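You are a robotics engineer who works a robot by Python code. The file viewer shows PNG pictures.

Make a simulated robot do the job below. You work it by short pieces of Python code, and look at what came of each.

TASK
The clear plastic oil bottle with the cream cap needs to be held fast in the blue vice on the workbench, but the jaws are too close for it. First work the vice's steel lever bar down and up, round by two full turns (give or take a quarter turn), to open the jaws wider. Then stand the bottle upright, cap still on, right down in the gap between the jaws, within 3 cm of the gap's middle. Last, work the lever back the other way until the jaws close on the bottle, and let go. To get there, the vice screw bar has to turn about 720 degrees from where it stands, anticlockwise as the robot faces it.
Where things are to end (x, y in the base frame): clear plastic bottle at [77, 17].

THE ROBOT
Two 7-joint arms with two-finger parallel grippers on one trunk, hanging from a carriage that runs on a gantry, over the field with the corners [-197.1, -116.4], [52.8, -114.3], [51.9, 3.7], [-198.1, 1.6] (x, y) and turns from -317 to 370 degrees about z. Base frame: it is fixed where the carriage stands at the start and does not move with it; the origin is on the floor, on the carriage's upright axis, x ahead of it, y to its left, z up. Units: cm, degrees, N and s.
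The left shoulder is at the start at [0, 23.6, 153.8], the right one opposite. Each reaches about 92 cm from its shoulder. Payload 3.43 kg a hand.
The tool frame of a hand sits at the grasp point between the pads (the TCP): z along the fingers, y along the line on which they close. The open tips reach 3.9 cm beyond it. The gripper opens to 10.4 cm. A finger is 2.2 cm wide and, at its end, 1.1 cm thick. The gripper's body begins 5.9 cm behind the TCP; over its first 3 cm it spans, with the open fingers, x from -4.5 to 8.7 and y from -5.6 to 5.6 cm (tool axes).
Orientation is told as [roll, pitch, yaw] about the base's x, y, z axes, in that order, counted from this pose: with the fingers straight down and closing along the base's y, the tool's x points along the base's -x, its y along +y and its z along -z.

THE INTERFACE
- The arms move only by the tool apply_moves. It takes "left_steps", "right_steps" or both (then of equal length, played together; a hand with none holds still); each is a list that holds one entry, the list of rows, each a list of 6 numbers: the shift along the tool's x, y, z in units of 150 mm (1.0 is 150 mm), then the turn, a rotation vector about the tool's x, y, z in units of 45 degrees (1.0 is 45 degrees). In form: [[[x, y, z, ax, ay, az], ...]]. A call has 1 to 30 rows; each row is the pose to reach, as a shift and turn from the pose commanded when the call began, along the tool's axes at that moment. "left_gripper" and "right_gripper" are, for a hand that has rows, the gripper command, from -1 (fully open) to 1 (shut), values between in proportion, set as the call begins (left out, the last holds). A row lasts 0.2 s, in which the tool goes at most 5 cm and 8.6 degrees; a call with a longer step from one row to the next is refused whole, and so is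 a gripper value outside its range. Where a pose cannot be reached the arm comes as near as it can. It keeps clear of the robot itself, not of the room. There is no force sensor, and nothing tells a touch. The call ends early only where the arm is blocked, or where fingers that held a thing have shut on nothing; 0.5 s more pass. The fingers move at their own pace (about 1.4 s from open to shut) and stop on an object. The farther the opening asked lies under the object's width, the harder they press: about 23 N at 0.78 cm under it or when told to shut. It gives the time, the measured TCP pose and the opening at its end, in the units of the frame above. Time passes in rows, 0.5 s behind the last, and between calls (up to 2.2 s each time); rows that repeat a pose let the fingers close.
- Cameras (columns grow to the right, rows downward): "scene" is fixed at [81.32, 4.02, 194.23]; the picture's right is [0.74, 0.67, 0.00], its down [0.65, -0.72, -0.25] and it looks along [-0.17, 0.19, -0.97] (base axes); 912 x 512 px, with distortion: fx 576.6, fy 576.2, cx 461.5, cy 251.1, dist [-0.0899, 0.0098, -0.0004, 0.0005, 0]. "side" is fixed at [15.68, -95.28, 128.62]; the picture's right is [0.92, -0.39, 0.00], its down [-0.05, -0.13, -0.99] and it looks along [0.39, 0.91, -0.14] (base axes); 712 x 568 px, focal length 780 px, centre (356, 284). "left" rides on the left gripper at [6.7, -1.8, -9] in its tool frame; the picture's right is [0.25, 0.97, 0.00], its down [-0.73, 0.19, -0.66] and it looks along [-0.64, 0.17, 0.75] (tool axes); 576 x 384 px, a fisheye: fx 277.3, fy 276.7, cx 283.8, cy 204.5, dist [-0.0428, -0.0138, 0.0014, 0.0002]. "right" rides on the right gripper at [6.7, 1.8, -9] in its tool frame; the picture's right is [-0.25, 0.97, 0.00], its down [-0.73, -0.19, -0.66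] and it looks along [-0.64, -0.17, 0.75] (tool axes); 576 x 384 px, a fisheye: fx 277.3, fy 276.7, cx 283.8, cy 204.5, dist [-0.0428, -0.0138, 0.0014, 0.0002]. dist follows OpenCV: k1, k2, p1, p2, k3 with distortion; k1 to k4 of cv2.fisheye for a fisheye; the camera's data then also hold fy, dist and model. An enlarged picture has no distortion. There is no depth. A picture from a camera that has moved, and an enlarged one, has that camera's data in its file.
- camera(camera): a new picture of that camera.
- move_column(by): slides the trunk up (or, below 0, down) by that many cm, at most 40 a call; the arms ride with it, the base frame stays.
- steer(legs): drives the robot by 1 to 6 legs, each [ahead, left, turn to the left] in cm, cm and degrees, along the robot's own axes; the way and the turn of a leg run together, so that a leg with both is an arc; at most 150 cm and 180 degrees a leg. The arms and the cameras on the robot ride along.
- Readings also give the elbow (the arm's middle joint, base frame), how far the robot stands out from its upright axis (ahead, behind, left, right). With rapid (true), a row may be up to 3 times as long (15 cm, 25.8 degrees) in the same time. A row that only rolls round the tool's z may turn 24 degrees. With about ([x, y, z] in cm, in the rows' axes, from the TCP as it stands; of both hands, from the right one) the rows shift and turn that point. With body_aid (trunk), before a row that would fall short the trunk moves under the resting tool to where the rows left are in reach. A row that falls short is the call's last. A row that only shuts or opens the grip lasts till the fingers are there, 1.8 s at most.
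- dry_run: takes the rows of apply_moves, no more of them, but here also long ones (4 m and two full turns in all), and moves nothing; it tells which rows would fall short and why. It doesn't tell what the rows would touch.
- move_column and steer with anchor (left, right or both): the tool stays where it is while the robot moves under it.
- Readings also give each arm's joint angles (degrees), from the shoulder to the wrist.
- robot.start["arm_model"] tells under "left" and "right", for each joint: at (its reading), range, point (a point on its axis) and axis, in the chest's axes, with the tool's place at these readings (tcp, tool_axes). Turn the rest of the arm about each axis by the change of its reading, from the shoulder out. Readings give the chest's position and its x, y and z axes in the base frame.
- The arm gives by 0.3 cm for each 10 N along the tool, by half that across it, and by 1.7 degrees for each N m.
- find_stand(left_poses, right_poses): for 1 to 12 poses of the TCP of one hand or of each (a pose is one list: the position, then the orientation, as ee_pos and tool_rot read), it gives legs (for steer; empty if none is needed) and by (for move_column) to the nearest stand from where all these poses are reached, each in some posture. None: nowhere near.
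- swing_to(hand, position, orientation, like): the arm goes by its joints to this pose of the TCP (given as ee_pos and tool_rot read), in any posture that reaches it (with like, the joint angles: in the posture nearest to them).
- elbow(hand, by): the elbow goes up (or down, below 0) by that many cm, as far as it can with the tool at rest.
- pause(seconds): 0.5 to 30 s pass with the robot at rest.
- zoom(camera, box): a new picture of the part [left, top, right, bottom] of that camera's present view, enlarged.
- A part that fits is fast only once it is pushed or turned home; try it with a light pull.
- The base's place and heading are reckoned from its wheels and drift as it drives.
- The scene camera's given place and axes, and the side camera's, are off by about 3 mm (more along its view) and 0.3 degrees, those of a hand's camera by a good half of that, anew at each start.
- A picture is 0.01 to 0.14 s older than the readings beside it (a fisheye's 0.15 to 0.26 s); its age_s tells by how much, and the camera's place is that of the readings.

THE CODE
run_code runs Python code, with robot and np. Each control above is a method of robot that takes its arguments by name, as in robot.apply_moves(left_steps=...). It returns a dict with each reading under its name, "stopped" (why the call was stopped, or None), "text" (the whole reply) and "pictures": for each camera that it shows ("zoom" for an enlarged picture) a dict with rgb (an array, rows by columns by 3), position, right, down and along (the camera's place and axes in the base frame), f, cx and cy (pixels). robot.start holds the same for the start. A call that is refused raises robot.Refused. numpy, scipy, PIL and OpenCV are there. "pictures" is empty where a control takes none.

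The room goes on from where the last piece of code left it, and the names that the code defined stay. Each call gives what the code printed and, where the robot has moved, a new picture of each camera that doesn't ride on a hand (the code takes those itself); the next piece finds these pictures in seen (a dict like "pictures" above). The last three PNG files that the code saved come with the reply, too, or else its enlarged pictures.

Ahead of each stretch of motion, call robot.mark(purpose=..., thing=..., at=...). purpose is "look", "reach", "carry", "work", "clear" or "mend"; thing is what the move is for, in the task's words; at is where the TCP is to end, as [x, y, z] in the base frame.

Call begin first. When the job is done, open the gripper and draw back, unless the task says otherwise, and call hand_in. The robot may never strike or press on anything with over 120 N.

Request:
begin()

```text
The code runs in /workdir/runs/start0.
time: 0.0
left_ee_pos: [37.93, 33.48, 116.13]
left_tool_rot: [0.0, 0.0, 0.0]
left_finger_gap: 10.38
left_joint angles: [14.6, -20.9, 41.5, 94.7, 114.2, 154.7, 99.6]
left_elbow: [3.46, 24.73, 124.86]
right_ee_pos: [53.32, -13.28, 120.3]
right_tool_rot: [-0.1, 0.0, 0.1]
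right_finger_gap: 10.38
right_joint angles: [-10.9, 30.2, -1.2, 88.9, 106.6, 163.1, 117.5]
right_elbow: [18.91, -19.76, 127.41]
trunk travel left (down, up): [-55.1, 8.9]
robot x, y, heading: [0.34, 0.16, -0.1]
stands out: [59.5, 13.4, 40.0, 31.9]
chest position: [-0.01, 0.08, 153.7]
chest axes: [[1.0, 0.0, 0.0], [0.0, 1.0, 0.0], [0.0, 0.0, 1.0]]
at 0 s; pictures: scene, side
```

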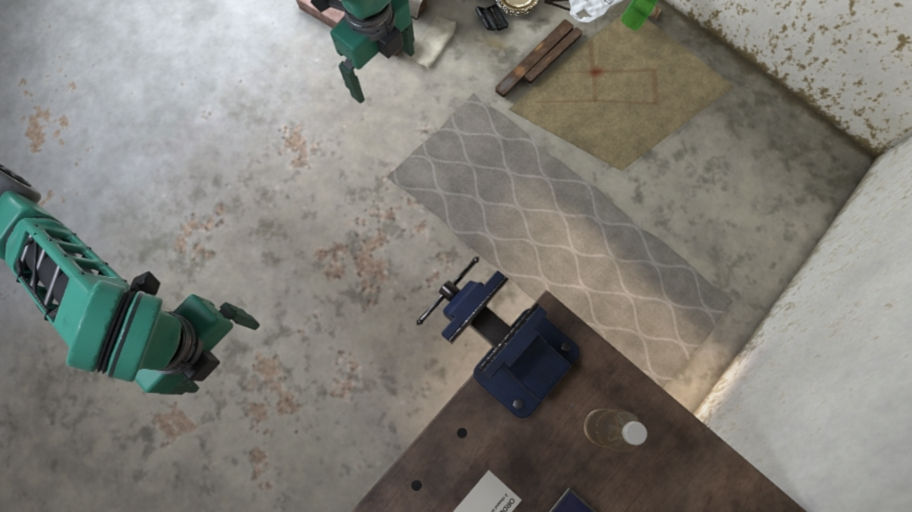

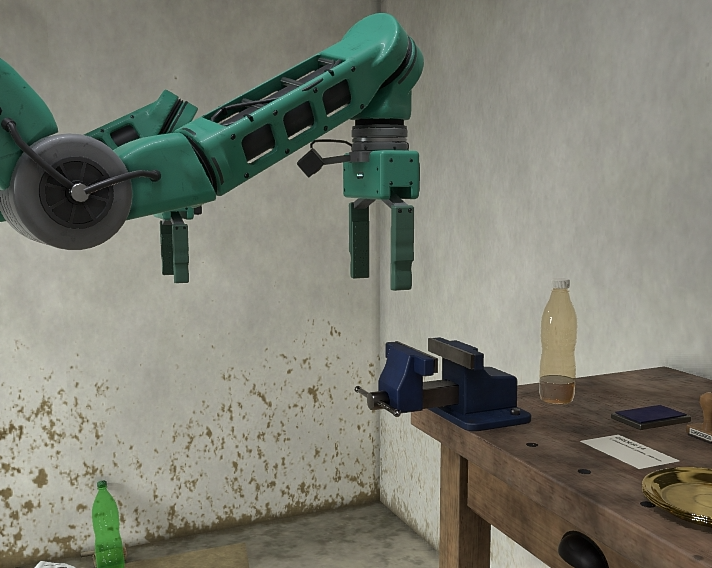

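```python
import cv2, json
from PIL import Image
print(robot.start.keys())
print(json.dumps(robot.start['arm_model'], default=lambda o: np.array(o).tolist()))
Z={}
Z['s1']=robot.zoom(camera='scene', box=[400,240,600,430])['pictures']['zoom']
Z['d1']=robot.zoom(camera='side', box=[340,320,540,450])['pictures']['zoom']
Z['d2']=robot.zoom(camera='side', box=[490,270,630,415])['pictures']['zoom']
for k,p in Z.items():
    print(k,{a:(b if a!='rgb' else b.shape) for a,b in p.items()})
    Image.fromarray(p['rgb']).save(k+'.png')
```

```text
dict_keys(['stopped', 'text', 'time', 'left_ee_pos', 'left_tool_rot', 'left_finger_gap', 'left_joint angles', 'left_elbow', 'right_ee_pos', 'right_tool_rot', 'right_finger_gap', 'right_joint angles', 'right_elbow', 'trunk travel left (down, up)', 'robot x, y, heading', 'stands out', 'chest position', 'chest axes', 'pictures', 'arm_model'])
{"left": {"at": [14.55, -20.9, 41.48, 94.74, 114.18, 154.68, 99.63], "range": [[-107.0, 107.0], [-66.0, 124.0], [-26.0, 95.0], [2.0, 147.0], [-164.0, 164.0], [-164.0, 164.0], [-172.0, 172.0]], "point": [[0.0, 23.59, 10.28], [0.0, 23.59, 0.0], [-5.58, 22.14, -15.1], [3.32, 24.45, -28.92], [15.41, 27.59, -27.16], [37.82, 33.41, -16.21], [37.82, 33.41, -23.21]], "axis": [[0.0, 0.0, 1.0], [0.2513, -0.9679, 0.0], [0.2513, -0.9679, 0.0], [0.2513, -0.9679, 0.0], [-0.8749, -0.2271, -0.4277], [-0.8538, 0.1448, 0.5001], [-0.0001, 0.0, 1.0]], "slides": [false, false, false, false, false, false, false], "tcp": [37.82, 33.41, -37.66], "tool_axes": [[-1.0, 0.0, -0.0001], [0.0, 1.0, 0.0], [0.0001, 0.0, -1.0]]}, "right": {"at": [-10.92, 30.21, -1.23, 88.88, 106.56, 163.09, 117.48], "range": [[-107.0, 107.0], [-66.0, 124.0], [-26.0, 95.0], [2.0, 147.0], [-164.0, 164.0], [-164.0, 164.0], [-172.0, 172.0]], "point": [[0.0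, -23.59, 10.28], [0.0, -23.59, 0.0], [7.99, -22.05, -13.97], [18.9, -19.94, -26.3], [31.09, -17.59, -23.99], [53.32, -13.3, -12.02], [53.32, -13.3, -19.02]], "axis": [[0.0, 0.0, -1.0], [0.1895, -0.9819, 0.0], [0.1895, -0.9819, 0.0], [0.1895, -0.9819, 0.0], [0.8681, 0.1675, 0.4672], [0.7682, 0.3995, -0.5002], [0.0, 0.0, -1.0]], "slides": [false, false, false, false, false, false, false], "tcp": [53.32, -13.3, -33.47], "tool_axes": [[-1.0, 0.0001, 0.0], [0.0001, 1.0, 0.0], [0.0, 0.0, -1.0]]}}
s1 {'position': array([ 81.32,   4.02, 194.23]), 'right': array([0.7413, 0.6711, 0.    ]), 'down': array([ 0.6498, -0.7177, -0.2503]), 'along': array([-0.168 ,  0.1855, -0.9682]), 'f': 1536.8, 'cx': 351.7, 'cy': 29.5, 'age_s': 0.111, 'rgb': (514, 912, 3)}
d1 {'position': array([ 15.68, -95.28, 128.62]), 'right': array([ 0.921 , -0.3896,  0.    ]), 'down': array([-0.0535, -0.1264, -0.9905]), 'along': array([ 0.3859,  0.9123, -0.1372]), 'f': 2777.8, 'cx': 57.0, 'cy': -75.6, 'age_s': 0.127, 'rgb': (568, 712, 3)}
d2 {'position': array([ 15.68, -95.28, 128.62]), 'right': array([ 0.921 , -0.3896,  0.    ]), 'down': array([-0.0535, -0.1264, -0.9905]), 'along': array([ 0.3859,  0.9123, -0.1372]), 'f': 3056.6, 'cx': -443.1, 'cy': 54.8, 'age_s': 0.127, 'rgb': (568, 712, 3)}
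at 0 s; pictures: s1.png, d1.png, d2.png
```

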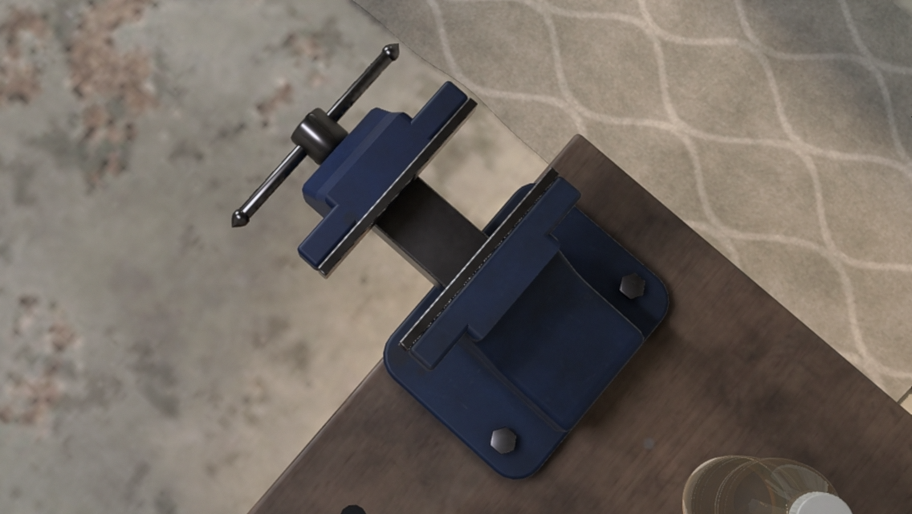

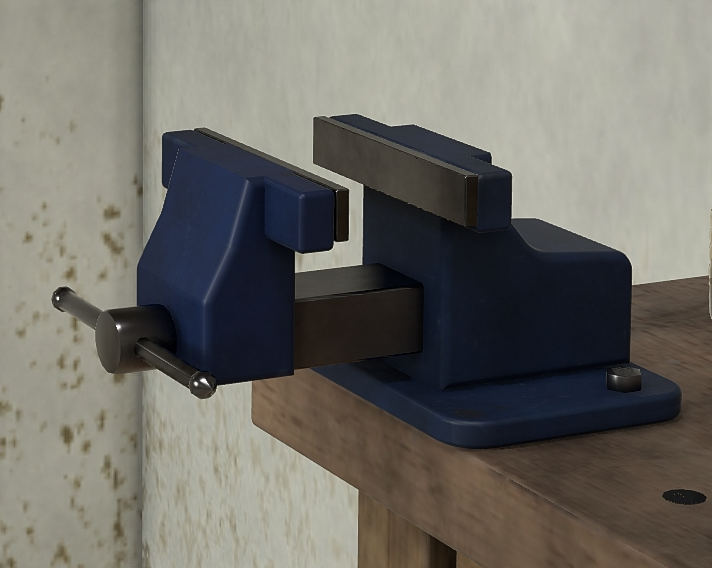

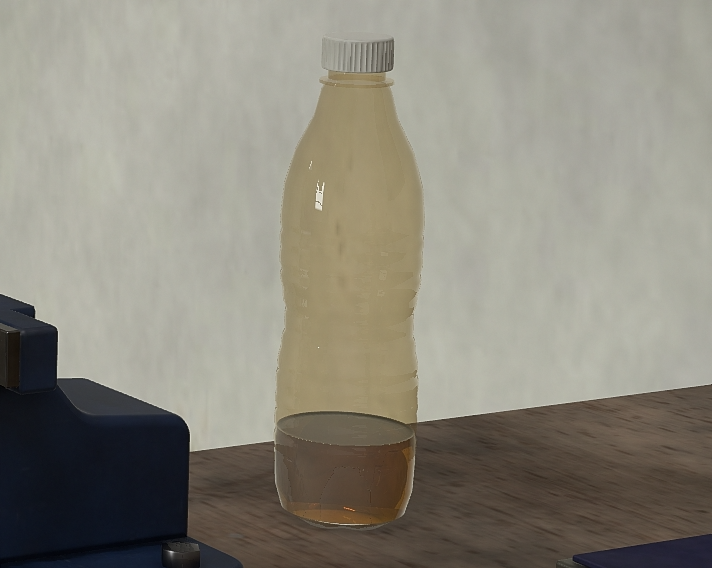

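```python
np.set_printoptions(precision=2, suppress=True, linewidth=150)
def ray(p,u,v):
    if 'dist' in p and p.get('dist') is not None:
        K=np.array([[p['f'],0,p['cx']],[0,p.get('fy',p['f']),p['cy']],[0,0,1]],float)
        pt=np.array([[[u,v]]],float)
        if 'fish' in str(p.get('model')):
            x,y=cv2.fisheye.undistortPoints(pt,K,np.array(p['dist'],float))[0,0]
        else:
            x,y=cv2.undistortPoints(pt,K,np.array(p['dist'],float))[0,0]
    else:
        x=(u-p['cx'])/p['f']; y=(v-p['cy'])/p['f']
    d=np.array(p['right'])*x+np.array(p['down'])*y+np.array(p['along'])
    return np.array(p['position'],float), d/np.linalg.norm(d)
def tri(*rs):
    A=np.zeros((3,3));b=np.zeros(3)
    for o,d in rs:
        M=np.eye(3)-np.outer(d,d);A+=M;b+=M@o
    X=np.linalg.solve(A,b)
    return X,[round(float(np.linalg.norm(np.cross(X-o,d))),2) for o,d in rs]
def onplane(r,ax,val):
    o,d=r; return o+d*(val-o[ax])/d[ax]
def proj(p,X):
    X=np.atleast_2d(X)-np.array(p['position'])
    c=np.stack([X@p['right'],X@p['down'],X@p['along']],1)
    if 'dist' in p and p.get('dist') is not None:
        K=np.array([[p['f'],0,p['cx']],[0,p.get('fy',p['f']),p['cy']],[0,0,1]],float)
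        if 'fish' in str(p.get('model')):
            return cv2.fisheye.projectPoints(c[None],np.zeros(3),np.zeros(3),K,np.array(p['dist'],float))[0][0]
        return cv2.projectPoints(c,np.zeros(3),np.zeros(3),K,np.array(p['dist'],float))[0][:,0]
    return np.stack([p['cx']+p['f']*c[:,0]/c[:,2],p['cy']+p['f']*c[:,1]/c[:,2]],1)
for n,a,b in [('ballL',(391,51),(63,299)),('ballR',(240,219),(202,385)),('fixR',(401,344),(466,176)),('fixL',(551,168),(314,117)),('movR',(327,277),(349,189)),('movL',(477,103),(205,128)),('bolt',(503,440),(624,369)),('corner',(578,134),(251,380))]:
    print(n,*tri(ray(Z['s1'],*a),ray(Z['d1'],*b)))
Z['s2']=robot.zoom(camera='scene', box=[560,385,680,470])['pictures']['zoom']
Z['s3']=robot.zoom(camera='scene', box=[390,250,520,335])['pictures']['zoom']
Z['d3']=robot.zoom(camera='side', box=[345,345,455,435])['pictures']['zoom']
for k in ['s2','s3','d3']:
    Image.fromarray(Z[k]['rgb']).save(k+'.png')
```

```text
ballL [66.61 24.23 92.42] [0.06, 0.06]
ballR [66.75  9.01 92.48] [0.15, 0.15]
fixR [ 80.14   9.65 100.36] [0.17, 0.17]
fixL [ 79.96  23.78 100.34] [0.12, 0.12]
movR [ 74.17   9.61 100.32] [0.17, 0.17]
movL [ 73.93  23.79 100.29] [0.07, 0.07]
bolt [89.12 10.09 90.25] [0.11, 0.11]
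corner [79.7  30.09 85.16] [0.01, 0.01]
at 0 s; pictures: s2.png, s3.png, d3.png
```

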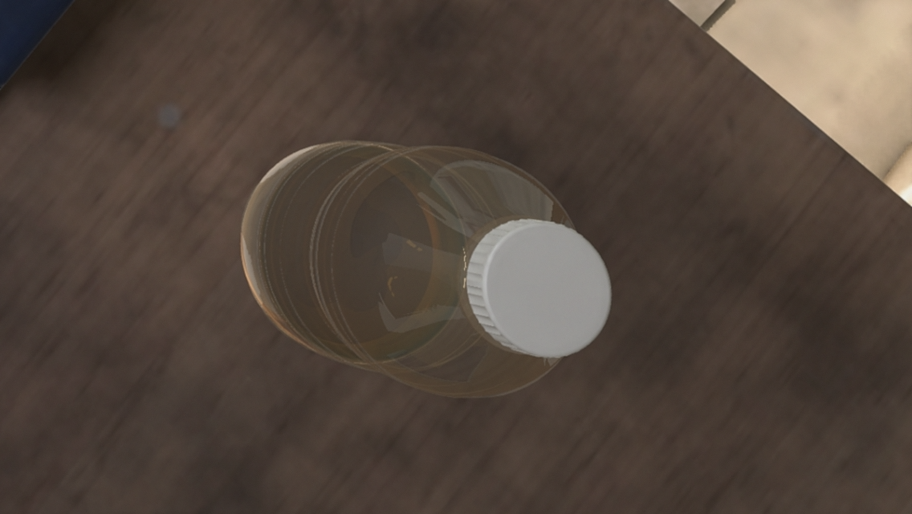

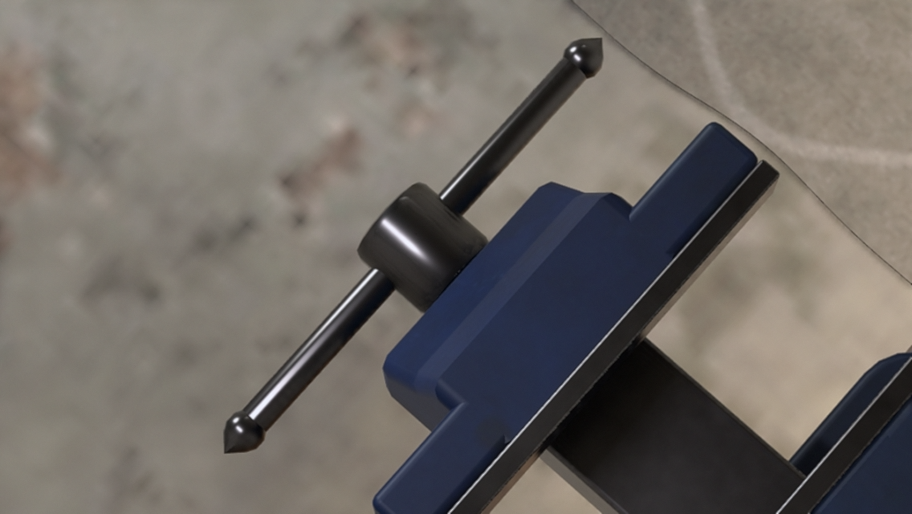

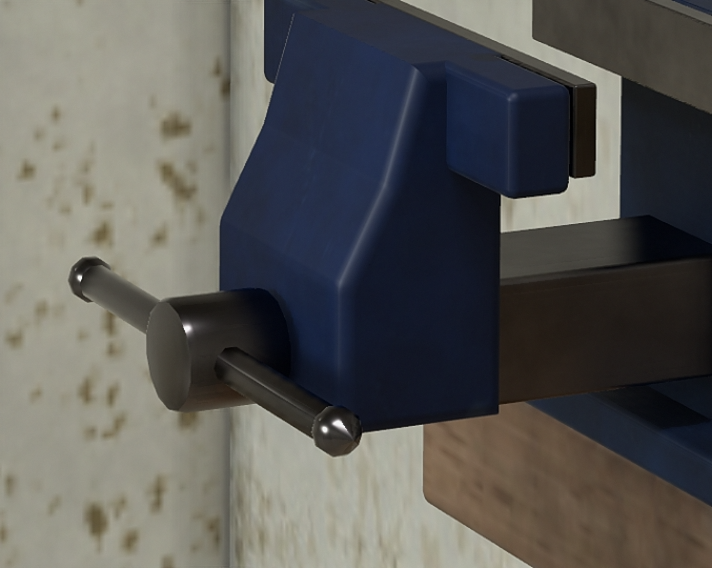

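```python
for n,a,b in [('ballL',(584,58),(90,279)),('ballR',(243,433),(337,431)),('tipR',(224,453),(349,431))]:
    print(n,*tri(ray(Z['s3'],*a),ray(Z['d3'],*b)))
print('hub face c',onplane(ray(Z['d3'],168,355),1,16.62))
print('hub face top/bot',onplane(ray(Z['d3'],162,299),1,16.62),onplane(ray(Z['d3'],174,411),1,16.62))
print('hub face ends',onplane(ray(Z['s3'],357,252),2,92.4),onplane(ray(Z['s3'],420,181),2,92.4))
print('hub back ends',onplane(ray(Z['s3'],421,313),2,92.4),onplane(ray(Z['s3'],487,240),2,92.4))
print('bar sides',onplane(ray(Z['s3'],310,338),2,92.4),onplane(ray(Z['s3'],334,359),2,92.4))
print('cap',*tri(ray(Z['s2'],548,289),ray(Z['d2'],358,37)))
# slide top edges
for z in (93.5,94,94.5): print(z,onplane(ray(Z['s3'],648,338),2,z),onplane(ray(Z['s3'],550,448),2,z),onplane(ray(Z['s3'],790,461),2,z),onplane(ray(Z['s3'],625,513),2,z))
print('slide near top',onplane(ray(Z['d3'],502,279),1,14.5),onplane(ray(Z['d3'],710,258),1,14.5),'far',onplane(ray(Z['d3'],502,232),1,18.8),onplane(ray(Z['d3'],650,215),1,18.8))
print('slide near bottom',onplane(ray(Z['d3'],502,403),1,14.5))
print('jaw plate bottom',onplane(ray(Z['d3'],595,176),1,9.6))
print('body front corner',onplane(ray(Z['d3'],342,285),1,12.4),onplane(ray(Z['d3'],498,413),1,12.4),onplane(ray(Z['d3'],220,222),1,20.9))
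c=tri(ray(Z['s2'],548,289),ray(Z['d2'],358,37)))[0]
o=np.array(Z['d2']['position']);n=(c-o);n[2]=0;n/=np.linalg.norm(n);t=np.array([n[1],-n[0],0])
def bp(u,v):
    o,d=ray(Z['d2'],u,v);X=o+d*((c-o)@n)/(d@n);return round((X-c)@t,2),round(X[2],2)
for l,r,v in [(321,394,42),(321,394,68),(319,395,82),(322,392,90),(300,410,145),(281,424,210),(280,422,260),(285,413,320),(275,417,400),(274,415,470),(281,405,510)]:
    print(bp(l,v),bp(r,v))
print(bp(345,529))
```

```text
Traceback (most recent call last):
  File "code3", line 16
    c=tri(ray(Z['s2'],548,289),ray(Z['d2'],358,37)))[0]
                                                   ^
SyntaxError: unmatched ')'
at 0 s; pictures: none, as the robot has not moved
```

```python
for n,a,b in [('ballL',(584,58),(90,279)),('ballR',(243,433),(337,431)),('tipR',(224,453),(349,431))]:
    print(n,*tri(ray(Z['s3'],*a),ray(Z['d3'],*b)))
print('hub face c',onplane(ray(Z['d3'],168,355),1,16.62))
print('hub face top/bot',onplane(ray(Z['d3'],162,299),1,16.62),onplane(ray(Z['d3'],174,411),1,16.62))
print('hub face ends',onplane(ray(Z['s3'],357,252),2,92.4),onplane(ray(Z['s3'],420,181),2,92.4))
print('hub back ends',onplane(ray(Z['s3'],421,313),2,92.4),onplane(ray(Z['s3'],487,240),2,92.4))
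print('bar sides',onplane(ray(Z['s3'],310,338),2,92.4),onplane(ray(Z['s3'],334,359),2,92.4))
print('cap',*tri(ray(Z['s2'],548,289),ray(Z['d2'],358,37)))
for z in (93.5,94,94.5): print(z,onplane(ray(Z['s3'],648,338),2,z),onplane(ray(Z['s3'],550,448),2,z),onplane(ray(Z['s3'],790,461),2,z),onplane(ray(Z['s3'],625,513),2,z))
print('slide near top',onplane(ray(Z['d3'],502,279),1,14.5),onplane(ray(Z['d3'],710,258),1,14.5),'far',onplane(ray(Z['d3'],502,232),1,18.8),onplane(ray(Z['d3'],650,215),1,18.8))
print('slide near bottom',onplane(ray(Z['d3'],502,403),1,14.5))
print('jaw plate bottom',onplane(ray(Z['d3'],595,176),1,9.6))
print('body front corner',onplane(ray(Z['d3'],342,285),1,12.4),onplane(ray(Z['d3'],498,413),1,12.4),onplane(ray(Z['d3'],220,222),1,20.9))
c=tri(ray(Z['s2'],548,289),ray(Z['d2'],358,37))[0]
o=np.array(Z['d2']['position']);n=(c-o);n[2]=0;n/=np.linalg.norm(n);t=np.array([n[1],-n[0],0])
def bp(u,v):
    o,d=ray(Z['d2'],u,v);X=o+d*((c-o)@n)/(d@n);return round(float((X-c)@t),2),round(float(X[2]),2)
for l,r,v in [(321,394,42),(321,394,68),(319,395,82),(322,392,90),(300,410,145),(281,424,210),(280,422,260),(285,413,320),(275,417,400),(274,415,470),(281,405,510)]:
    print(bp(l,v),bp(r,v))
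print(bp(345,529))
```

```text
ballL [66.64 24.17 92.43] [0.09, 0.09]
ballR [66.75  9.02 92.5 ] [0.11, 0.11]
tipR [66.74  8.23 92.72] [0.16, 0.16]
hub face c [65.51 16.62 92.5 ]
hub face top/bot [65.34 16.62 94.  ] [65.68 16.62 91.  ]
hub face ends [65.67 15.18 92.4 ] [65.6  18.02 92.4 ]
hub back ends [68.31 15.1  92.4 ] [68.29 18.04 92.4 ]
bar sides [66.38 12.35 92.4 ] [67.34 12.37 92.4 ]
cap [102.77  17.01 110.42] [0.15, 0.15]
93.5 [73.87 18.89 93.5 ] [73.9  14.58 93.5 ] [79.3  18.96 93.5 ] [76.76 14.63 93.5 ]
94 [73.91 18.82 94.  ] [73.93 14.52 94.  ] [79.31 18.89 94.  ] [76.78 14.58 94.  ]
94.5 [73.95 18.74 94.5 ] [73.97 14.47 94.5 ] [79.32 18.82 94.5 ] [76.8  14.53 94.5 ]
slide near top [74.02 14.5  94.13] [80.19 14.5  94.03] far [76.29 18.8  94.08] [80.82 18.8  94.08]
slide near bottom [74.06 14.5  90.81]
jaw plate bottom [73.99  9.6  98.02]
body front corner [68.39 12.4  95.12] [72.83 12.4  91.28] [68.92 20.9  94.6 ]
(-1.77, 110.12) (1.43, 110.23)
(-1.73, 108.93) (1.48, 109.05)
(-1.8, 108.28) (1.54, 108.41)
(-1.65, 107.92) (1.43, 108.04)
(-2.54, 105.34) (2.3, 105.55)
(-3.29, 102.28) (3.03, 102.59)
(-3.26, 99.94) (3.02, 100.27)
(-2.95, 97.13) (2.73, 97.46)
(-3.28, 93.32) (3.05, 93.74)
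(-3.22, 89.99) (3.08, 90.44)
(-2.84, 88.1) (2.71, 88.52)
(0.07, 87.41)
at 0 s; pictures: none, as the robot has not moved
```

```python
Z['d4']=robot.zoom(camera='side', box=[280,130,480,300])['pictures']['zoom']
Z['s4']=robot.zoom(camera='scene', box=[110,275,320,405])['pictures']['zoom']
Z['r0']=robot.camera(camera='right')['pictures']['right']
print({a:(b if a!='rgb' else b.shape) for a,b in Z['r0'].items()})
for k in ['d4','s4','r0']:
    Image.fromarray(Z[k]['rgb']).save(k+'.png')
```

```text
{'position': array([ 46.61, -11.57, 129.37]), 'right': array([ 0.25,  0.97, -0.  ]), 'down': array([ 0.73, -0.19,  0.66]), 'along': array([ 0.64, -0.17, -0.75]), 'f': 277.3, 'cx': 283.8, 'cy': 204.5, 'fy': 276.7, 'dist': array([-0.04, -0.01,  0.  ,  0.  ]), 'model': 'fisheye', 'age_s': 0.206, 'rgb': (384, 576, 3)}
at 0 s; pictures: d4.png, s4.png, r0.png
```

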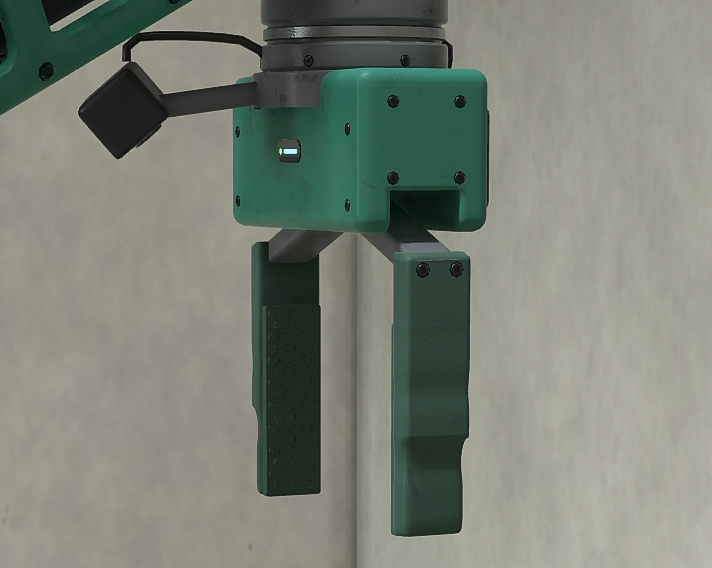

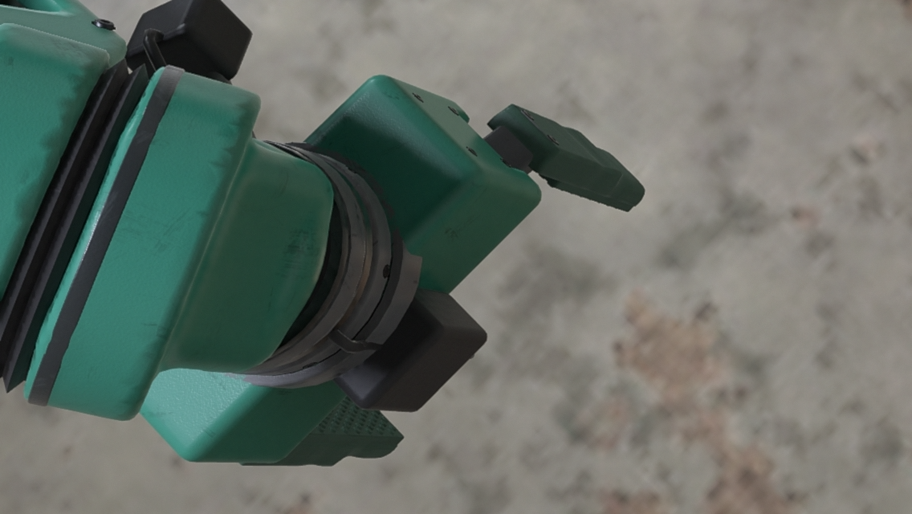

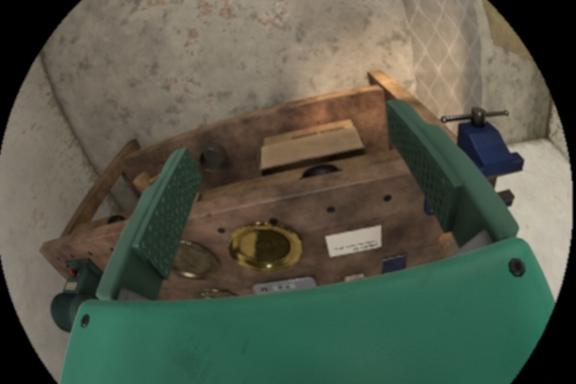

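```python
from scipy.spatial.transform import Rotation as Rot, Slerp
from scipy.optimize import least_squares
AM=robot.start['arm_model']
R0=np.diag([-1.,1,-1])
def rpy2R(r): return Rot.from_euler('xyz',r,degrees=True).as_matrix()@R0
def R2rpy(R): return Rot.from_matrix(R@R0.T).as_euler('xyz',degrees=True)
def fk(h,q,pts=False):
    m=AM[h];R=np.eye(3);t=np.zeros(3);P=[]
    for i in range(7):
        a=np.array(m['axis'][i],float);a/=np.linalg.norm(a);p=np.array(m['point'][i],float)
        P.append(R@p+t)
        Ri=Rot.from_rotvec(a*np.radians(q[i]-m['at'][i])).as_matrix()
        t=R@(p-Ri@p)+t;R=R@Ri
    T=R@np.array(m['tcp'])+t;A=R@np.array(m['tool_axes']).T
    return (T,A,np.array(P)) if pts else (T,A)
def Rz(d): return Rot.from_euler('z',d,degrees=True).as_matrix()
def ik(h,pos,R,stand,q0,w=0.002):
    c=np.array(stand[:3]);Rc=Rz(stand[3])
    p=Rc.T@(np.array(pos)-c);A=Rc.T@R
    rg=np.array(AM[h]['range'])
    def f(q):
        T,B=fk(h,q)
        return np.r_[T-p,Rot.from_matrix(B@A.T).as_rotvec()*20,(q-q0)*w]
    s=least_squares(f,np.clip(q0,rg[:,0]+.1,rg[:,1]-.1),bounds=(rg[:,0],rg[:,1]))
    return s.x,np.linalg.norm(s.fun[:6]),np.min(np.minimum(s.x-rg[:,0],rg[:,1]-s.x))
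def toolR(z,xhint):
    z=np.array(z,float);z/=np.linalg.norm(z);x=np.array(xhint,float);x=x-z*(x@z);x/=np.linalg.norm(x)
    return np.stack([x,np.cross(z,x),z],1)
qL0=np.array(AM['left']['at']);qR0=np.array(AM['right']['at'])
# camera check against the fingertips
p=np.array([53.32,-13.28,120.3])
tips=[p+[sx*1.1,sy*5.19,-3.9] for sy in(1,-1) for sx in(-1,1)]
print(proj(Z['d4'],tips),proj(Z['s4'],tips))
for stand in [(0,0,125,0),(20,0,130,0),(30,-10,135,35),(35,-15,135,45),(30,-5,135,20)]:
    print(stand)
    for nm,xh in [('cam down',[0,0,-1]),('cam left',[0,1,0]),('cam right',[0,-1,0]),('cam up',[0,0,1])]:
        q,e,m=ik('left',[62,16.6,92.4],toolR([1,0,0],xh),stand,qL0);print('  L',nm,q,round(e,2),round(m))
```

```text
[[267.16 490.66]
 [322.17 487.68]
 [389.02 527.87]
 [448.84 524.2 ]] [[587.97 166.8 ]
 [629.54 207.91]
 [368.78 385.4 ]
 [410.34 428.62]]
(0, 0, 125, 0)
  L cam down [ -7.22   6.28 -12.96 109.71 164.    26.62 172.  ] 5.36 0
  L cam left [ -9.79  -6.88  12.26  89.11 111.38  12.43 152.  ] 0.01 20
  L cam right [  4.89  25.4  -13.02 113.31 164.   109.72 172.  ] 26.71 0
  L cam up [ -9.79 -16.53  32.25  76.1   97.55  11.5   76.53] 0.0 49
(20, 0, 130, 0)
  L cam down [ -9.39 -27.53 -12.99 133.67 164.    20.05 172.  ] 7.76 0
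  L cam left [-19.53 -27.69 -12.88 126.63  86.64  23.32 172.  ] 1.76 0
  L cam right [ 13.37  -2.78 -13.02 141.59 164.   122.7  172.  ] 26.26 0
  L cam up [-18.82 -45.44  21.   104.83  57.77  24.36 111.51] 0.01 21
(30, -10, 135, 35)
  L cam down [-28.47 -20.77 -12.99 121.78 164.    14.74 172.  ] 8.36 0
  L cam left [-18.21 -36.2   20.21  91.63 135.83 -25.41 144.9 ] 0.0 27
  L cam right [ -8.4    3.32 -13.03 128.31 164.   120.23 172.  ] 24.69 0
  L cam up [ 16.29 -16.78  56.43  43.08 164.   164.   172.  ] 30.72 0
(35, -15, 135, 45)
  L cam down [-30.13 -20.93 -12.97 121.33 164.    13.59 172.  ] 9.81 0
  L cam left [-11.15 -37.12  27.64  84.85 121.62 -42.42 165.88] 0.01 6
  L cam right [ -9.47   4.65 -13.03 126.58 164.   122.5  172.  ] 23.37 0
  L cam up [ 12.9  -11.53  55.8   36.81 164.   164.   172.  ] 27.91 0
(30, -5, 135, 20)
  L cam down [-21.74 -30.73 -12.99 129.09 164.    13.36 172.  ] 8.54 0
  L cam left [-17.17 -30.71 -12.17 117.05 164.   -18.42 114.48] 1.11 0
  L cam right [  2.24  -6.19 -13.03 138.28 164.   122.38 172.  ] 25.82 0
  L cam up [107.   -66.   -16.97 121.37 164.   164.   137.56] 15.71 0
at 0 s; pictures: none, as the robot has not moved
```

```python
def graspR(yaw,tilt):
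    y,t=np.radians([yaw,tilt]);return toolR([np.cos(y)*np.cos(t),np.sin(y)*np.cos(t),-np.sin(t)],[0,0,1])
for stand in [(28,0,140,35),(30,-5,140,35),(30,0,135,45),(30,-8,142,40),(25,0,135,40),(28,0,145,45),(30,-15,130,45),(25,-20,125,45)]:
    print(stand)
    for nm,xh in [('up',[0,0,1]),('up-right',[0,-1,1])]:
        for seed in ([-30,-25,25,80,100,-40,120],[-30,-25,25,80,0,40,150]):
            Q=[];q=np.array(seed,float);E=0;M=999
            for a in np.radians([0,90,180,270]):
                q,e,m=ik('left',[62,16.6+6*np.cos(a),92.4+6*np.sin(a)],toolR([1,0,0],xh),stand,q);Q.append(q);E=max(E,e);M=min(M,m)
            Q=np.array(Q)
            if E<0.1: print('  L',nm,Q.min(0).round(),Q.max(0).round(),round(M))
    for yaw,tilt in [(55,25)]:
        q=np.array([0,20,20,60,100,60,100.])
        for p in ([102.7,17,101],[102.7,17,116],[76.7,16.7,116],[76.7,16.7,107]):
            q,e,m=ik('right',p,graspR(yaw,tilt),stand,q);print('  R',yaw,tilt,p,q.round(),round(e,2),round(m))
```

```text
(28, 0, 140, 35)
  L up-right [-53. -44.  23.  57. -25.  19.  90.] [-28. -28.  39.  80.  31.  38. 146.] 22
  L up-right [-53. -44.  23.  57. -25.  19.  90.] [-28. -28.  39.  80.  31.  38. 146.] 22
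  R 55 25 [102.7, 17, 101] [ 13.   8.  37.  42.  63. -45. 132.] 0.0 40
  R 55 25 [102.7, 17, 116] [ 13.   4.  53.  49.  55. -61. 155.] 0.0 17
  R 55 25 [76.7, 16.7, 116] [ -5. -63.  80.  88.  33. -51. 172.] 0.01 0
  R 55 25 [76.7, 16.7, 107] [ -5. -58.  71.  82.  35. -39. 162.] 0.0 8
(30, -5, 140, 35)
  L up-right [-44. -43.  25.  63. -50.  18. 108.] [-16. -30.  30.  89.  14.  38. 164.] 8
  R 55 25 [102.7, 17, 101] [  7.   8.  41.  37.  58. -39. 135.] 0.0 35
  R 55 25 [102.7, 17, 116] [  7.   3.  58.  43.  49. -55. 158.] 0.0 14
  R 55 25 [76.7, 16.7, 116] [-11. -66.  93.  75.  29. -43. 172.] 1.2 0
  R 55 25 [76.7, 16.7, 107] [-14. -66.  92.  62.  21. -28. 172.] 0.0 0
(30, 0, 135, 45)
  L up-right [-58. -48.  37.  58. -44.  10.  95.] [-33. -38.  50.  86.  29.  31. 166.] 6
  R 55 25 [102.7, 17, 101] [ 23.  -9.  47.  60.  58. -54. 145.] 0.0 27
  R 55 25 [102.7, 17, 116] [ 23.  -8.  60.  64.  55. -71. 165.] 0.0 7
  R 55 25 [76.7, 16.7, 116] [  6. -66.  69. 111.  39. -58. 172.] 1.53 0
  R 55 25 [76.7, 16.7, 107] [  2. -66.  63. 105.  30. -45. 172.] 0.03 0
(30, -8, 142, 40)
  L up-right [-39. -38.  20.  57. -60.  25. 130.] [-14. -21.  31.  81. -10.  43. 168.] 4
  R 55 25 [102.7, 17, 101] [ 10.   8.  41.  35.  58. -35. 133.] 0.0 33
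  R 55 25 [102.7, 17, 116] [ 10.   1.  60.  41.  47. -51. 157.] 0.0 15
  R 55 25 [76.7, 16.7, 116] [ -9. -66.  93.  71.  26. -38. 172.] 1.65 0
  R 55 25 [76.7, 16.7, 107] [-12. -66.  95.  55.  19. -23. 172.] 0.52 0
(25, 0, 135, 40)
  L up-right [-54. -48.  34.  48. -36.  12.  94.] [-32. -33.  57.  74.  30.  32. 160.] 12
  R 55 25 [102.7, 17, 101] [ 20.   8.  42.  44.  61. -51. 139.] 0.0 33
  R 55 25 [102.7, 17, 116] [ 20.   8.  55.  48.  56. -67. 159.] 0.0 13
  R 55 25 [76.7, 16.7, 116] [  4. -66.  89.  87.  38. -58. 172.] 0.08 0
  R 55 25 [76.7, 16.7, 107] [  3. -63.  81.  83.  39. -45. 162.] 0.0 3
(28, 0, 145, 45)
  L up-right [-57. -28.  12.  47. -32.  22. 105.] [-34.  -8.  24.  75.  15.  46. 146.] 26
  R 55 25 [102.7, 17, 101] [ 24.   2.  33.  49.  68. -44. 126.] 0.0 46
  R 55 25 [102.7, 17, 116] [ 24.  -5.  49.  59.  57. -60. 151.] 0.0 21
  R 55 25 [76.7, 16.7, 116] [  5. -52.  48. 109.  33. -50. 172.] 0.0 0
  R 55 25 [76.7, 16.7, 107] [  5. -48.  40. 101.  36. -37. 160.] 0.0 12
(30, -15, 130, 45)
  L up [-27. -35.  13.  86.  94. -44.  74.] [ -7. -22.  31.  98. 121. -22. 104.] 31
  L up [-27. -29.   5.  91.  91. -44.  75.] [ -7. -18.  20. 104. 120. -22. 107.] 31
  L up-right [-27. -32.   9.  88.  92. -44.  29.] [ -7. -20.  26. 100. 121. -22.  61.] 34
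  R 55 25 [102.7, 17, 101] [  3.  34. -13.  88. 164.  56. -20.] 4.66 0
  R 55 25 [102.7, 17, 116] [  5.  45. -13.  96. 164.  79. -32.] 3.08 0
  R 55 25 [76.7, 16.7, 116] [-15.  16.  -9. 132. 149.  89. -23.] 0.0 15
  R 55 25 [76.7, 16.7, 107] [-15.   8. -14. 131. 155.  71. -15.] 0.0 9
(25, -20, 125, 45)
  L up [-22. -25.  19.  79.  83. -45.  90.] [ -6. -14.  36.  91. 108. -27. 120.] 41
  L up [-22. -20.  10.  86.  81. -45.  92.] [ -6.  -9.  24.  97. 106. -27. 123.] 36
  L up-right [-22. -23.  15.  83.  82. -45.  46.] [ -6. -11.  30.  94. 107. -27.  76.] 41
  R 55 25 [102.7, 17, 101] [  3.  49. -13.  71. 164.  53. -18.] 4.69 0
  R 55 25 [102.7, 17, 116] [  4.  60. -13.  76. 164.  73. -29.] 3.4 0
  R 55 25 [76.7, 16.7, 116] [-12.  30.  -6. 118. 150.  92. -26.] 0.0 14
  R 55 25 [76.7, 16.7, 107] [-12.  22. -11. 118. 156.  76. -19.] 0.0 8
at 0 s; pictures: none, as the robot has not moved
```

```python
S=dict(robot.start)
def pose(h,S_=None):
    S_=S_ or S
    return np.array(S_[h+'_ee_pos'],float),rpy2R(S_[h+'_tool_rot'])
def rows_from(p0,Ra,poses):
    return [[*(Ra.T@(np.array(p)-p0)/15),*(Rot.from_matrix(Ra.T@R).as_rotvec(degrees=True)/45)] for p,R in poses]
p0,Ra=pose('left')
r=robot.dry_run(left_steps=[rows_from(p0,Ra,[(p0+[10,0,0],Ra)])])
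print(r)
Lp=[[62,16.6+6*np.cos(a),92.4+6*np.sin(a),*R2rpy(toolR([1,0,0.001],[0,0,1]))] for a in np.radians([0,90,180,270])]
Rp=[[*p,*R2rpy(graspR(55,25))] for p in ([102.7,17,101],[102.7,17,116],[76.7,16.7,116],[76.7,16.7,107])]
print(robot.find_stand(left_poses=Lp,right_poses=Rp))
print(robot.find_stand(left_poses=Lp))
```

```text
{'stopped': None, 'text': 'every row is in reach', 'every row is in reach': '', 'pictures': {}}
{'stopped': None, 'text': 'legs: [[37.5, 0.0, 0.0], [0.0, 0.0, 15.0]]\nby: -30.0', 'legs': [[37.5, 0.0, 0.0], [0.0, 0.0, 15.0]], 'by': -30.0, 'pictures': {}}
{'stopped': None, 'text': 'legs: []\nby: -30.0', 'legs': [], 'by': -30.0, 'pictures': {}}
at 0 s; pictures: scene, side
```

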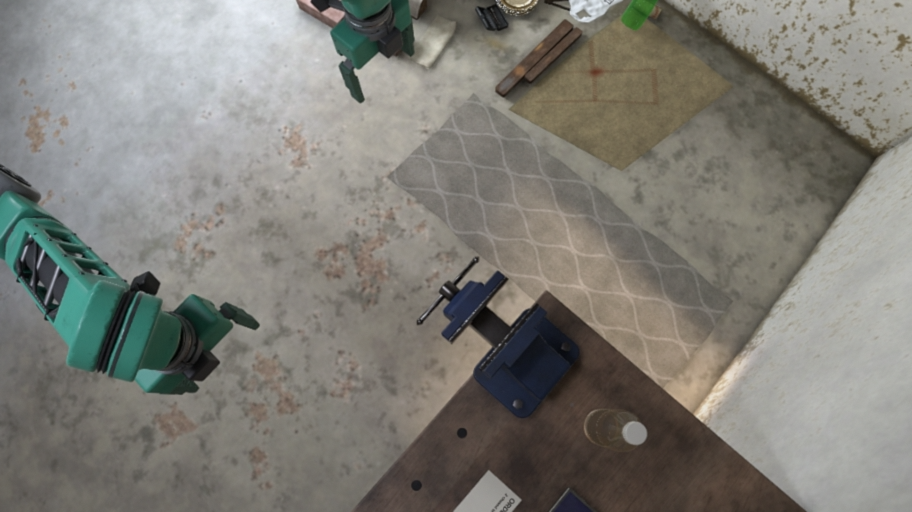

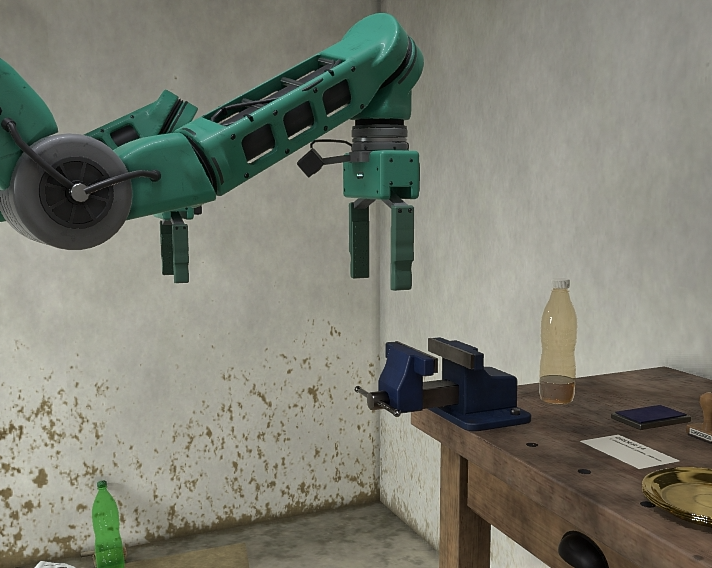

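```python
def planar(h,W,q3):
    # W: wrist centre in chest axes -> q1,q2,q4, forearm axis, elbow
    sg=1 if h=='left' else -1
    d=W-np.array([0,sg*23.59,0]);az=np.arctan2(d[1],d[0]);r=np.hypot(d[0],d[1]);z=d[2]
    m=AM['left'];P=np.array(m['point']);u=np.array([np.cos(np.radians(14.55)),np.sin(np.radians(14.55)),0])
    c=[complex((p-P[1])@u,p[2]) for p in P]
    a=c[2]-c[1];b=(c[3]-c[2])*np.exp(1j*np.radians(q3-41.48));f=(c[5]-c[3])*np.exp(1j*np.radians(q3-41.48))
    U=a+b;T=complex(r,z)
    cs=(abs(T)**2-abs(U)**2-abs(f)**2)/(2*abs(U)*abs(f))
    if abs(cs)>1: return None
    d4=np.arccos(cs)-np.angle(f/U);d2=np.angle(T/(U+f*np.exp(1j*d4)))
    el=np.arcsin(0.4277)+d2+d4+np.radians(q3-41.48)
    E=U*np.exp(1j*d2)
    return sg*np.degrees(az),-20.9+np.degrees(d2),94.74+np.degrees(d4),np.array([np.cos(az)*np.cos(el),np.sin(az)*np.cos(el),np.sin(el)]),np.array([np.cos(az)*E.real,sg*23.59+np.sin(az)*E.real,E.imag]),r
def ev(h,poses,stand,q3):
    c=np.array(stand[:3]);Rc=Rz(stand[3]);M=999;B=999;rr=999;BM=0
    for p,z in poses:
        o=planar(h,Rc.T@(np.array(p)-21.45*z-c),q3)
        if o is None: return -99,0,0,0
        M=min(M,107-abs(o[0]),o[1]+66,124-o[1],147-o[2],o[2]-2,o[0]+60);b=np.degrees(np.arccos(o[3]@(Rc.T@z)));B=min(B,b);BM=max(BM,b);rr=min(rr,o[5])
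    return M,B,rr,BM
LP=[([61,16.6+6*np.cos(a),92.4+6*np.sin(a)],np.array([1.,0,0])) for a in np.radians([0,90,180,270])]
res=[]
import itertools
for x,y,z,hd in itertools.product(range(10,53,6),range(-30,1,6),range(110,161,6),range(0,71,10)):
    st=(x,y,z,hd)
    l=[ev('left',LP,st,q3) for q3 in (10,40)]
    lm=min(a[0] for a in l);lb=min(a[1] for a in l);lr=l[0][2]
    if lm<15 or lb<22 or lr<18: continue
    for yaw,tilt in [(50,20),(70,20),(50,35),(70,35),(90,30)]:
        zz=graspR(yaw,tilt)[:,2]
        RP=[(p,zz) for p in ([102.7,17,101],[102.7,17,116],[90,17,116],[76.7,16.7,116],[76.7,16.7,107])]
        r_=[ev('right',RP,st,q3) for q3 in (0,20)]
        rm=min(a[0] for a in r_);rb=min(a[1] for a in r_)
        res.append((round(min(lm,lb,rm,rb)),st,yaw,tilt,round(lm),round(lb),round(lr),round(rm),round(rb)))
res.sort(reverse=True)
for r in res[:30]: print(r)
```

```text
(41, (28, -30, 122, 60), 50, 35, 42, 42, 43, 41, 55)
(41, (28, -30, 116, 60), 50, 35, 42, 44, 43, 41, 61)
(41, (28, -30, 110, 60), 50, 35, 42, 47, 43, 41, 67)
(39, (28, -30, 122, 60), 70, 35, 42, 42, 43, 39, 59)
(39, (28, -30, 116, 60), 70, 35, 42, 44, 43, 39, 64)
(39, (28, -30, 116, 50), 50, 20, 41, 43, 39, 41, 39)
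(37, (34, -30, 128, 60), 50, 35, 42, 48, 39, 37, 53)
(37, (34, -30, 122, 60), 50, 35, 41, 48, 39, 37, 60)
(37, (34, -30, 116, 60), 50, 35, 40, 50, 39, 37, 67)
(37, (22, -30, 116, 60), 50, 20, 37, 39, 48, 40, 39)
(37, (22, -30, 110, 60), 50, 20, 37, 42, 48, 38, 45)
(36, (34, -30, 122, 60), 90, 30, 41, 48, 39, 36, 68)
(36, (28, -30, 110, 60), 50, 20, 42, 47, 43, 36, 51)
(36, (22, -24, 110, 50), 50, 20, 38, 36, 41, 38, 45)
(35, (40, -30, 134, 60), 50, 35, 35, 56, 35, 35, 49)
(35, (34, -30, 134, 50), 50, 35, 37, 48, 35, 35, 39)
(35, (34, -30, 128, 60), 90, 30, 42, 48, 39, 35, 62)
(35, (34, -30, 116, 60), 90, 30, 40, 50, 39, 35, 72)
(35, (28, -30, 122, 60), 50, 20, 42, 42, 43, 35, 38)
(35, (28, -30, 116, 60), 50, 20, 42, 44, 43, 35, 45)
(35, (28, -30, 110, 50), 50, 20, 35, 46, 39, 39, 45)
(34, (40, -30, 128, 60), 50, 35, 35, 55, 35, 34, 57)
(34, (40, -30, 122, 60), 50, 35, 34, 55, 35, 35, 65)
(34, (34, -30, 128, 60), 70, 35, 42, 48, 39, 34, 57)
(34, (34, -30, 128, 50), 70, 35, 34, 47, 35, 38, 50)
(34, (34, -30, 128, 50), 70, 20, 34, 47, 35, 37, 37)
(34, (34, -30, 128, 50), 50, 35, 34, 47, 35, 35, 47)
(34, (34, -30, 122, 60), 70, 35, 41, 48, 39, 34, 63)
(34, (34, -30, 116, 60), 70, 35, 40, 50, 39, 34, 69)
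(34, (34, -30, 110, 60), 90, 30, 34, 52, 39, 37, 77)
at 0 s; pictures: none, as the robot has not moved
```

```python
def interp(p0,Ra,p1,Rb,n=None,step=3.0,ang=7.0,ease=True):
    p0=np.array(p0,float);p1=np.array(p1,float)
    rv=Rot.from_matrix(Ra.T@Rb).as_rotvec()
    if n is None: n=int(np.ceil(max(np.linalg.norm(p1-p0)/step,np.degrees(np.linalg.norm(rv))/ang,1)))+(2 if ease else 0)
    w=np.ones(n)
    if ease and n>=4: w[0]=w[-1]=.35;w[1]=w[-2]=.75
    s=np.cumsum(w)/w.sum()
    return [(p0+(p1-p0)*t,Ra@Rot.from_rotvec(rv*t).as_matrix()) for t in s]
def trace(h,poses,stand,q,every=4):
    for i,(p,R) in enumerate(poses):
        q,e,m=ik(h,p,R,stand,q)
        if i%every==0 or i==len(poses)-1: print('   ',i,np.array(p).round(1),q.round(),round(e,2),round(m))
    return q
hi=(37,-30,153.7,58);lo=(37,-30,131,58)
def wpose(h,q,st):
    T,A=fk(h,q);return np.array(st[:3])+Rz(st[3])@T,Rz(st[3])@A
for xh in ([0,0,1],[0,1,0],[0,0,-1],[0,-1,0]):
    print('left',xh)
    RL=toolR([1,0,0],xh)
    q=trace('left',interp(*wpose('left',qL0,hi),[55,22.4,117.7],RL),hi,qL0,6)
    q=trace('left',[([61,16.6+6*np.cos(a),92.4-6*np.sin(a)],RL) for a in np.radians(np.arange(0,361,30))],lo,q,3)
for yaw,tilt,flip in [(88,28,1),(88,28,-1)]:
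    print('right',yaw,tilt,flip)
    RR=graspR(yaw,tilt)@np.diag([flip,flip,1])
    q=trace('right',interp(*wpose('right',qR0,hi),[102.4,6.6,129.5],RR),hi,qR0,5)
    q=trace('right',[(p,RR) for p in ([102.7,17,101],[102.7,17,116],[90,17,116],[76.7,16.7,116],[76.7,16.7,107])],lo,q,1)
```

```text
left [0, 0, 1]
    0 [ 29.2  19.8 116.1] [ 15. -20.  43.  93. 113. 157.  99.] 0.0 7
    6 [ 36.6  20.6 116.5] [ 17. -15.  61.  57. 136. 164. 128.] 0.0 0
    12 [ 44.5  21.3 117. ] [ 18.  25. -13.  92. 164. 164. 168.] 3.18 0
    18 [ 52.3  22.1 117.5] [ 14.  50. -26.  66. 164. 164. 172.] 16.86 0
    21 [ 55.   22.4 117.7] [ 13.  64. -26.  39. 164. 164. 172.] 21.61 0
    0 [61.  22.6 92.4] [  9.  56. -13.  37. 164. 164. 172.] 23.61 0
    3 [61.  16.6 86.4] [  7.  45. -13.  46. 164. 164. 172.] 24.48 0
    6 [61.  10.6 92.4] [  4.  17.  42.  20. 164. 164. 172.] 25.24 0
    9 [61.  16.6 98.4] [  6.  33.  43.   5. 164. 164. 172.] 24.25 0
    12 [61.  22.6 92.4] [  9.  56. -13.  37. 164. 164. 172.] 23.61 0
left [0, 1, 0]
    0 [ 29.1  19.8 116.1] [ 14. -21.  40.  97. 117. 151. 101.] 0.0 13
    6 [ 35.6  20.5 116.5] [  7. -27.  25. 116. 151. 103. 112.] 0.0 13
    12 [ 42.4  21.1 116.9] [ -2. -13. -13. 135. 164.  66. 106.] 3.65 0
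    18 [ 49.2  21.8 117.3] [-12.  -8. -26. 127. 164.  13. 117.] 9.67 0
    24 [ 55.   22.4 117.7] [  5.  14. -26.  93. 127. -69. 172.] 6.24 0
    0 [61.  22.6 92.4] [  0.  23. -26.  81. 126. -67. 172.] 4.22 0
    3 [61.  16.6 86.4] [ -3.  16. -26.  83. 124. -66. 172.] 1.97 0
    6 [61.  10.6 92.4] [-10.   3. -26. 104. 122. -54. 172.] 3.24 0
    9 [61.  16.6 98.4] [ -6.  10. -26. 103. 123. -55. 172.] 5.74 0
    12 [61.  22.6 92.4] [  0.  23. -26.  81. 126. -67. 172.] 4.22 0
left [0, 0, -1]
    0 [ 29.3  19.8 116.1] [ 15. -20.  39.  97. 118. 152. 102.] 0.0 12
    6 [ 39.3  20.8 116.7] [ 13.   2. -13. 129. 164. 118. 116.] 2.01 0
    12 [ 49.6  21.9 117.4] [ -9.  -1. -13. 129. 164.  79. 141.] 13.56 0
    16 [ 55.   22.4 117.7] [-18.  -7. -13. 117. 164.  20. 172.] 16.56 0
    0 [61.  22.6 92.4] [-21.   1. -13. 106. 164.  17. 172.] 15.58 0
    3 [61.  16.6 86.4] [-25.  -5. -13. 104. 164.  10. 172.] 14.48 0
    6 [61.  10.6 92.4] [-31. -12. -13. 118. 164.  18. 172.] 12.6 0
    9 [61.  16.6 98.4] [-26.  -6. -13. 121. 164.  25. 172.] 13.8 0
    12 [61.  22.6 92.4] [-21.   1. -13. 106. 164.  17. 172.] 15.58 0
left [0, -1, 0]
    0 [ 29.4  19.8 116.1] [ 15. -20.  41.  95. 116. 155. 101.] 0.0 9
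    6 [ 40.   20.9 116.8] [ 18.  12. -13. 116. 164. 141. 133.] 1.18 0
    12 [ 51.1  22.  117.5] [ 15.  28. -13.  93. 164. 164. 121.] 15.0 0
    15 [ 55.   22.4 117.7] [ 12.  33. -13.  87. 164. 164. 121.] 19.97 0
    0 [61.  22.6 92.4] [  8.  40. -13.  73. 164. 164. 115.] 22.56 0
    3 [61.  16.6 86.4] [  6.  34. -13.  72. 164. 164. 108.] 23.86 0
    6 [61.  10.6 92.4] [-12.  16. -13. 118. 164. 126. 172.] 21.43 0
    9 [61.  16.6 98.4] [ -7.  24. -13. 116. 164. 130. 172.] 19.97 0
    12 [61.  22.6 92.4] [ -5.  27. -13. 104. 164. 123. 172.] 21.64 0
right 88 28 1
    0 [ 76.9   8.1 120.4] [-10.  31.  -1.  89. 107. 164. 119.] 0.0 0
    5 [ 82.2   7.8 122.3] [  1.  36.  -5.  87. 131. 159. 148.] 0.0 5
    10 [ 87.8   7.5 124.3] [ 11.  44. -13.  85. 149. 155. 172.] 2.67 0
    15 [ 93.4   7.1 126.3] [ 20.  52. -13.  71. 152. 164. 172.] 10.17 0
    20 [ 98.9   6.8 128.3] [ 29.  67. -13.  41. 164. 164. 172.] 18.62 0
    24 [102.4   6.6 129.5] [ 32.  76. -13.  24. 164. 164. 172.] 23.96 0
    0 [102.7  17.  101. ] [ 27.  69. -13.  33. 164. 164. 172.] 29.38 0
    1 [102.7  17.  116. ] [ 26.  85. -13.  23. 164. 164. 172.] 28.11 0
    2 [ 90  17 116] [ 19.  89. -13.  13. 164. 164. 172.] 28.54 0
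    3 [ 76.7  16.7 116. ] [ 11. 103. -26.   3. 164. 164. 172.] 31.08 0
    4 [ 76.7  16.7 107. ] [ 11.  86. -26.  20. 164. 164. 172.] 31.07 0
right 88 28 -1
    0 [ 77.4   8.1 120.5] [-10.  30.  -2.  91. 111. 159. 120.] 0.0 5
    5 [ 89.5   7.4 124.9] [  6.  25.  -4. 103. 155. 118. 125.] 0.0 9
    10 [101.5   6.7 129.2] [ 15.  37. -13. 102. 164. 107. 113.] 8.08 0
    11 [102.4   6.6 129.5] [ 16.  38. -13. 101. 164. 107. 113.] 8.88 0
    0 [102.7  17.  101. ] [  6.  42. -13.  83. 164.  78. 133.] 9.94 0
    1 [102.7  17.  116. ] [  9.  54. -13.  87. 164.  99. 123.] 7.78 0
    2 [ 90  17 116] [  1.  41. -13. 106. 164. 100. 129.] 5.01 0
    3 [ 76.7  16.7 116. ] [-10.  29. -13. 121. 164.  96. 138.] 2.12 0
    4 [ 76.7  16.7 107. ] [-12.  21. -13. 118. 164.  82. 144.] 3.56 0
at 0 s; pictures: none, as the robot has not moved
```

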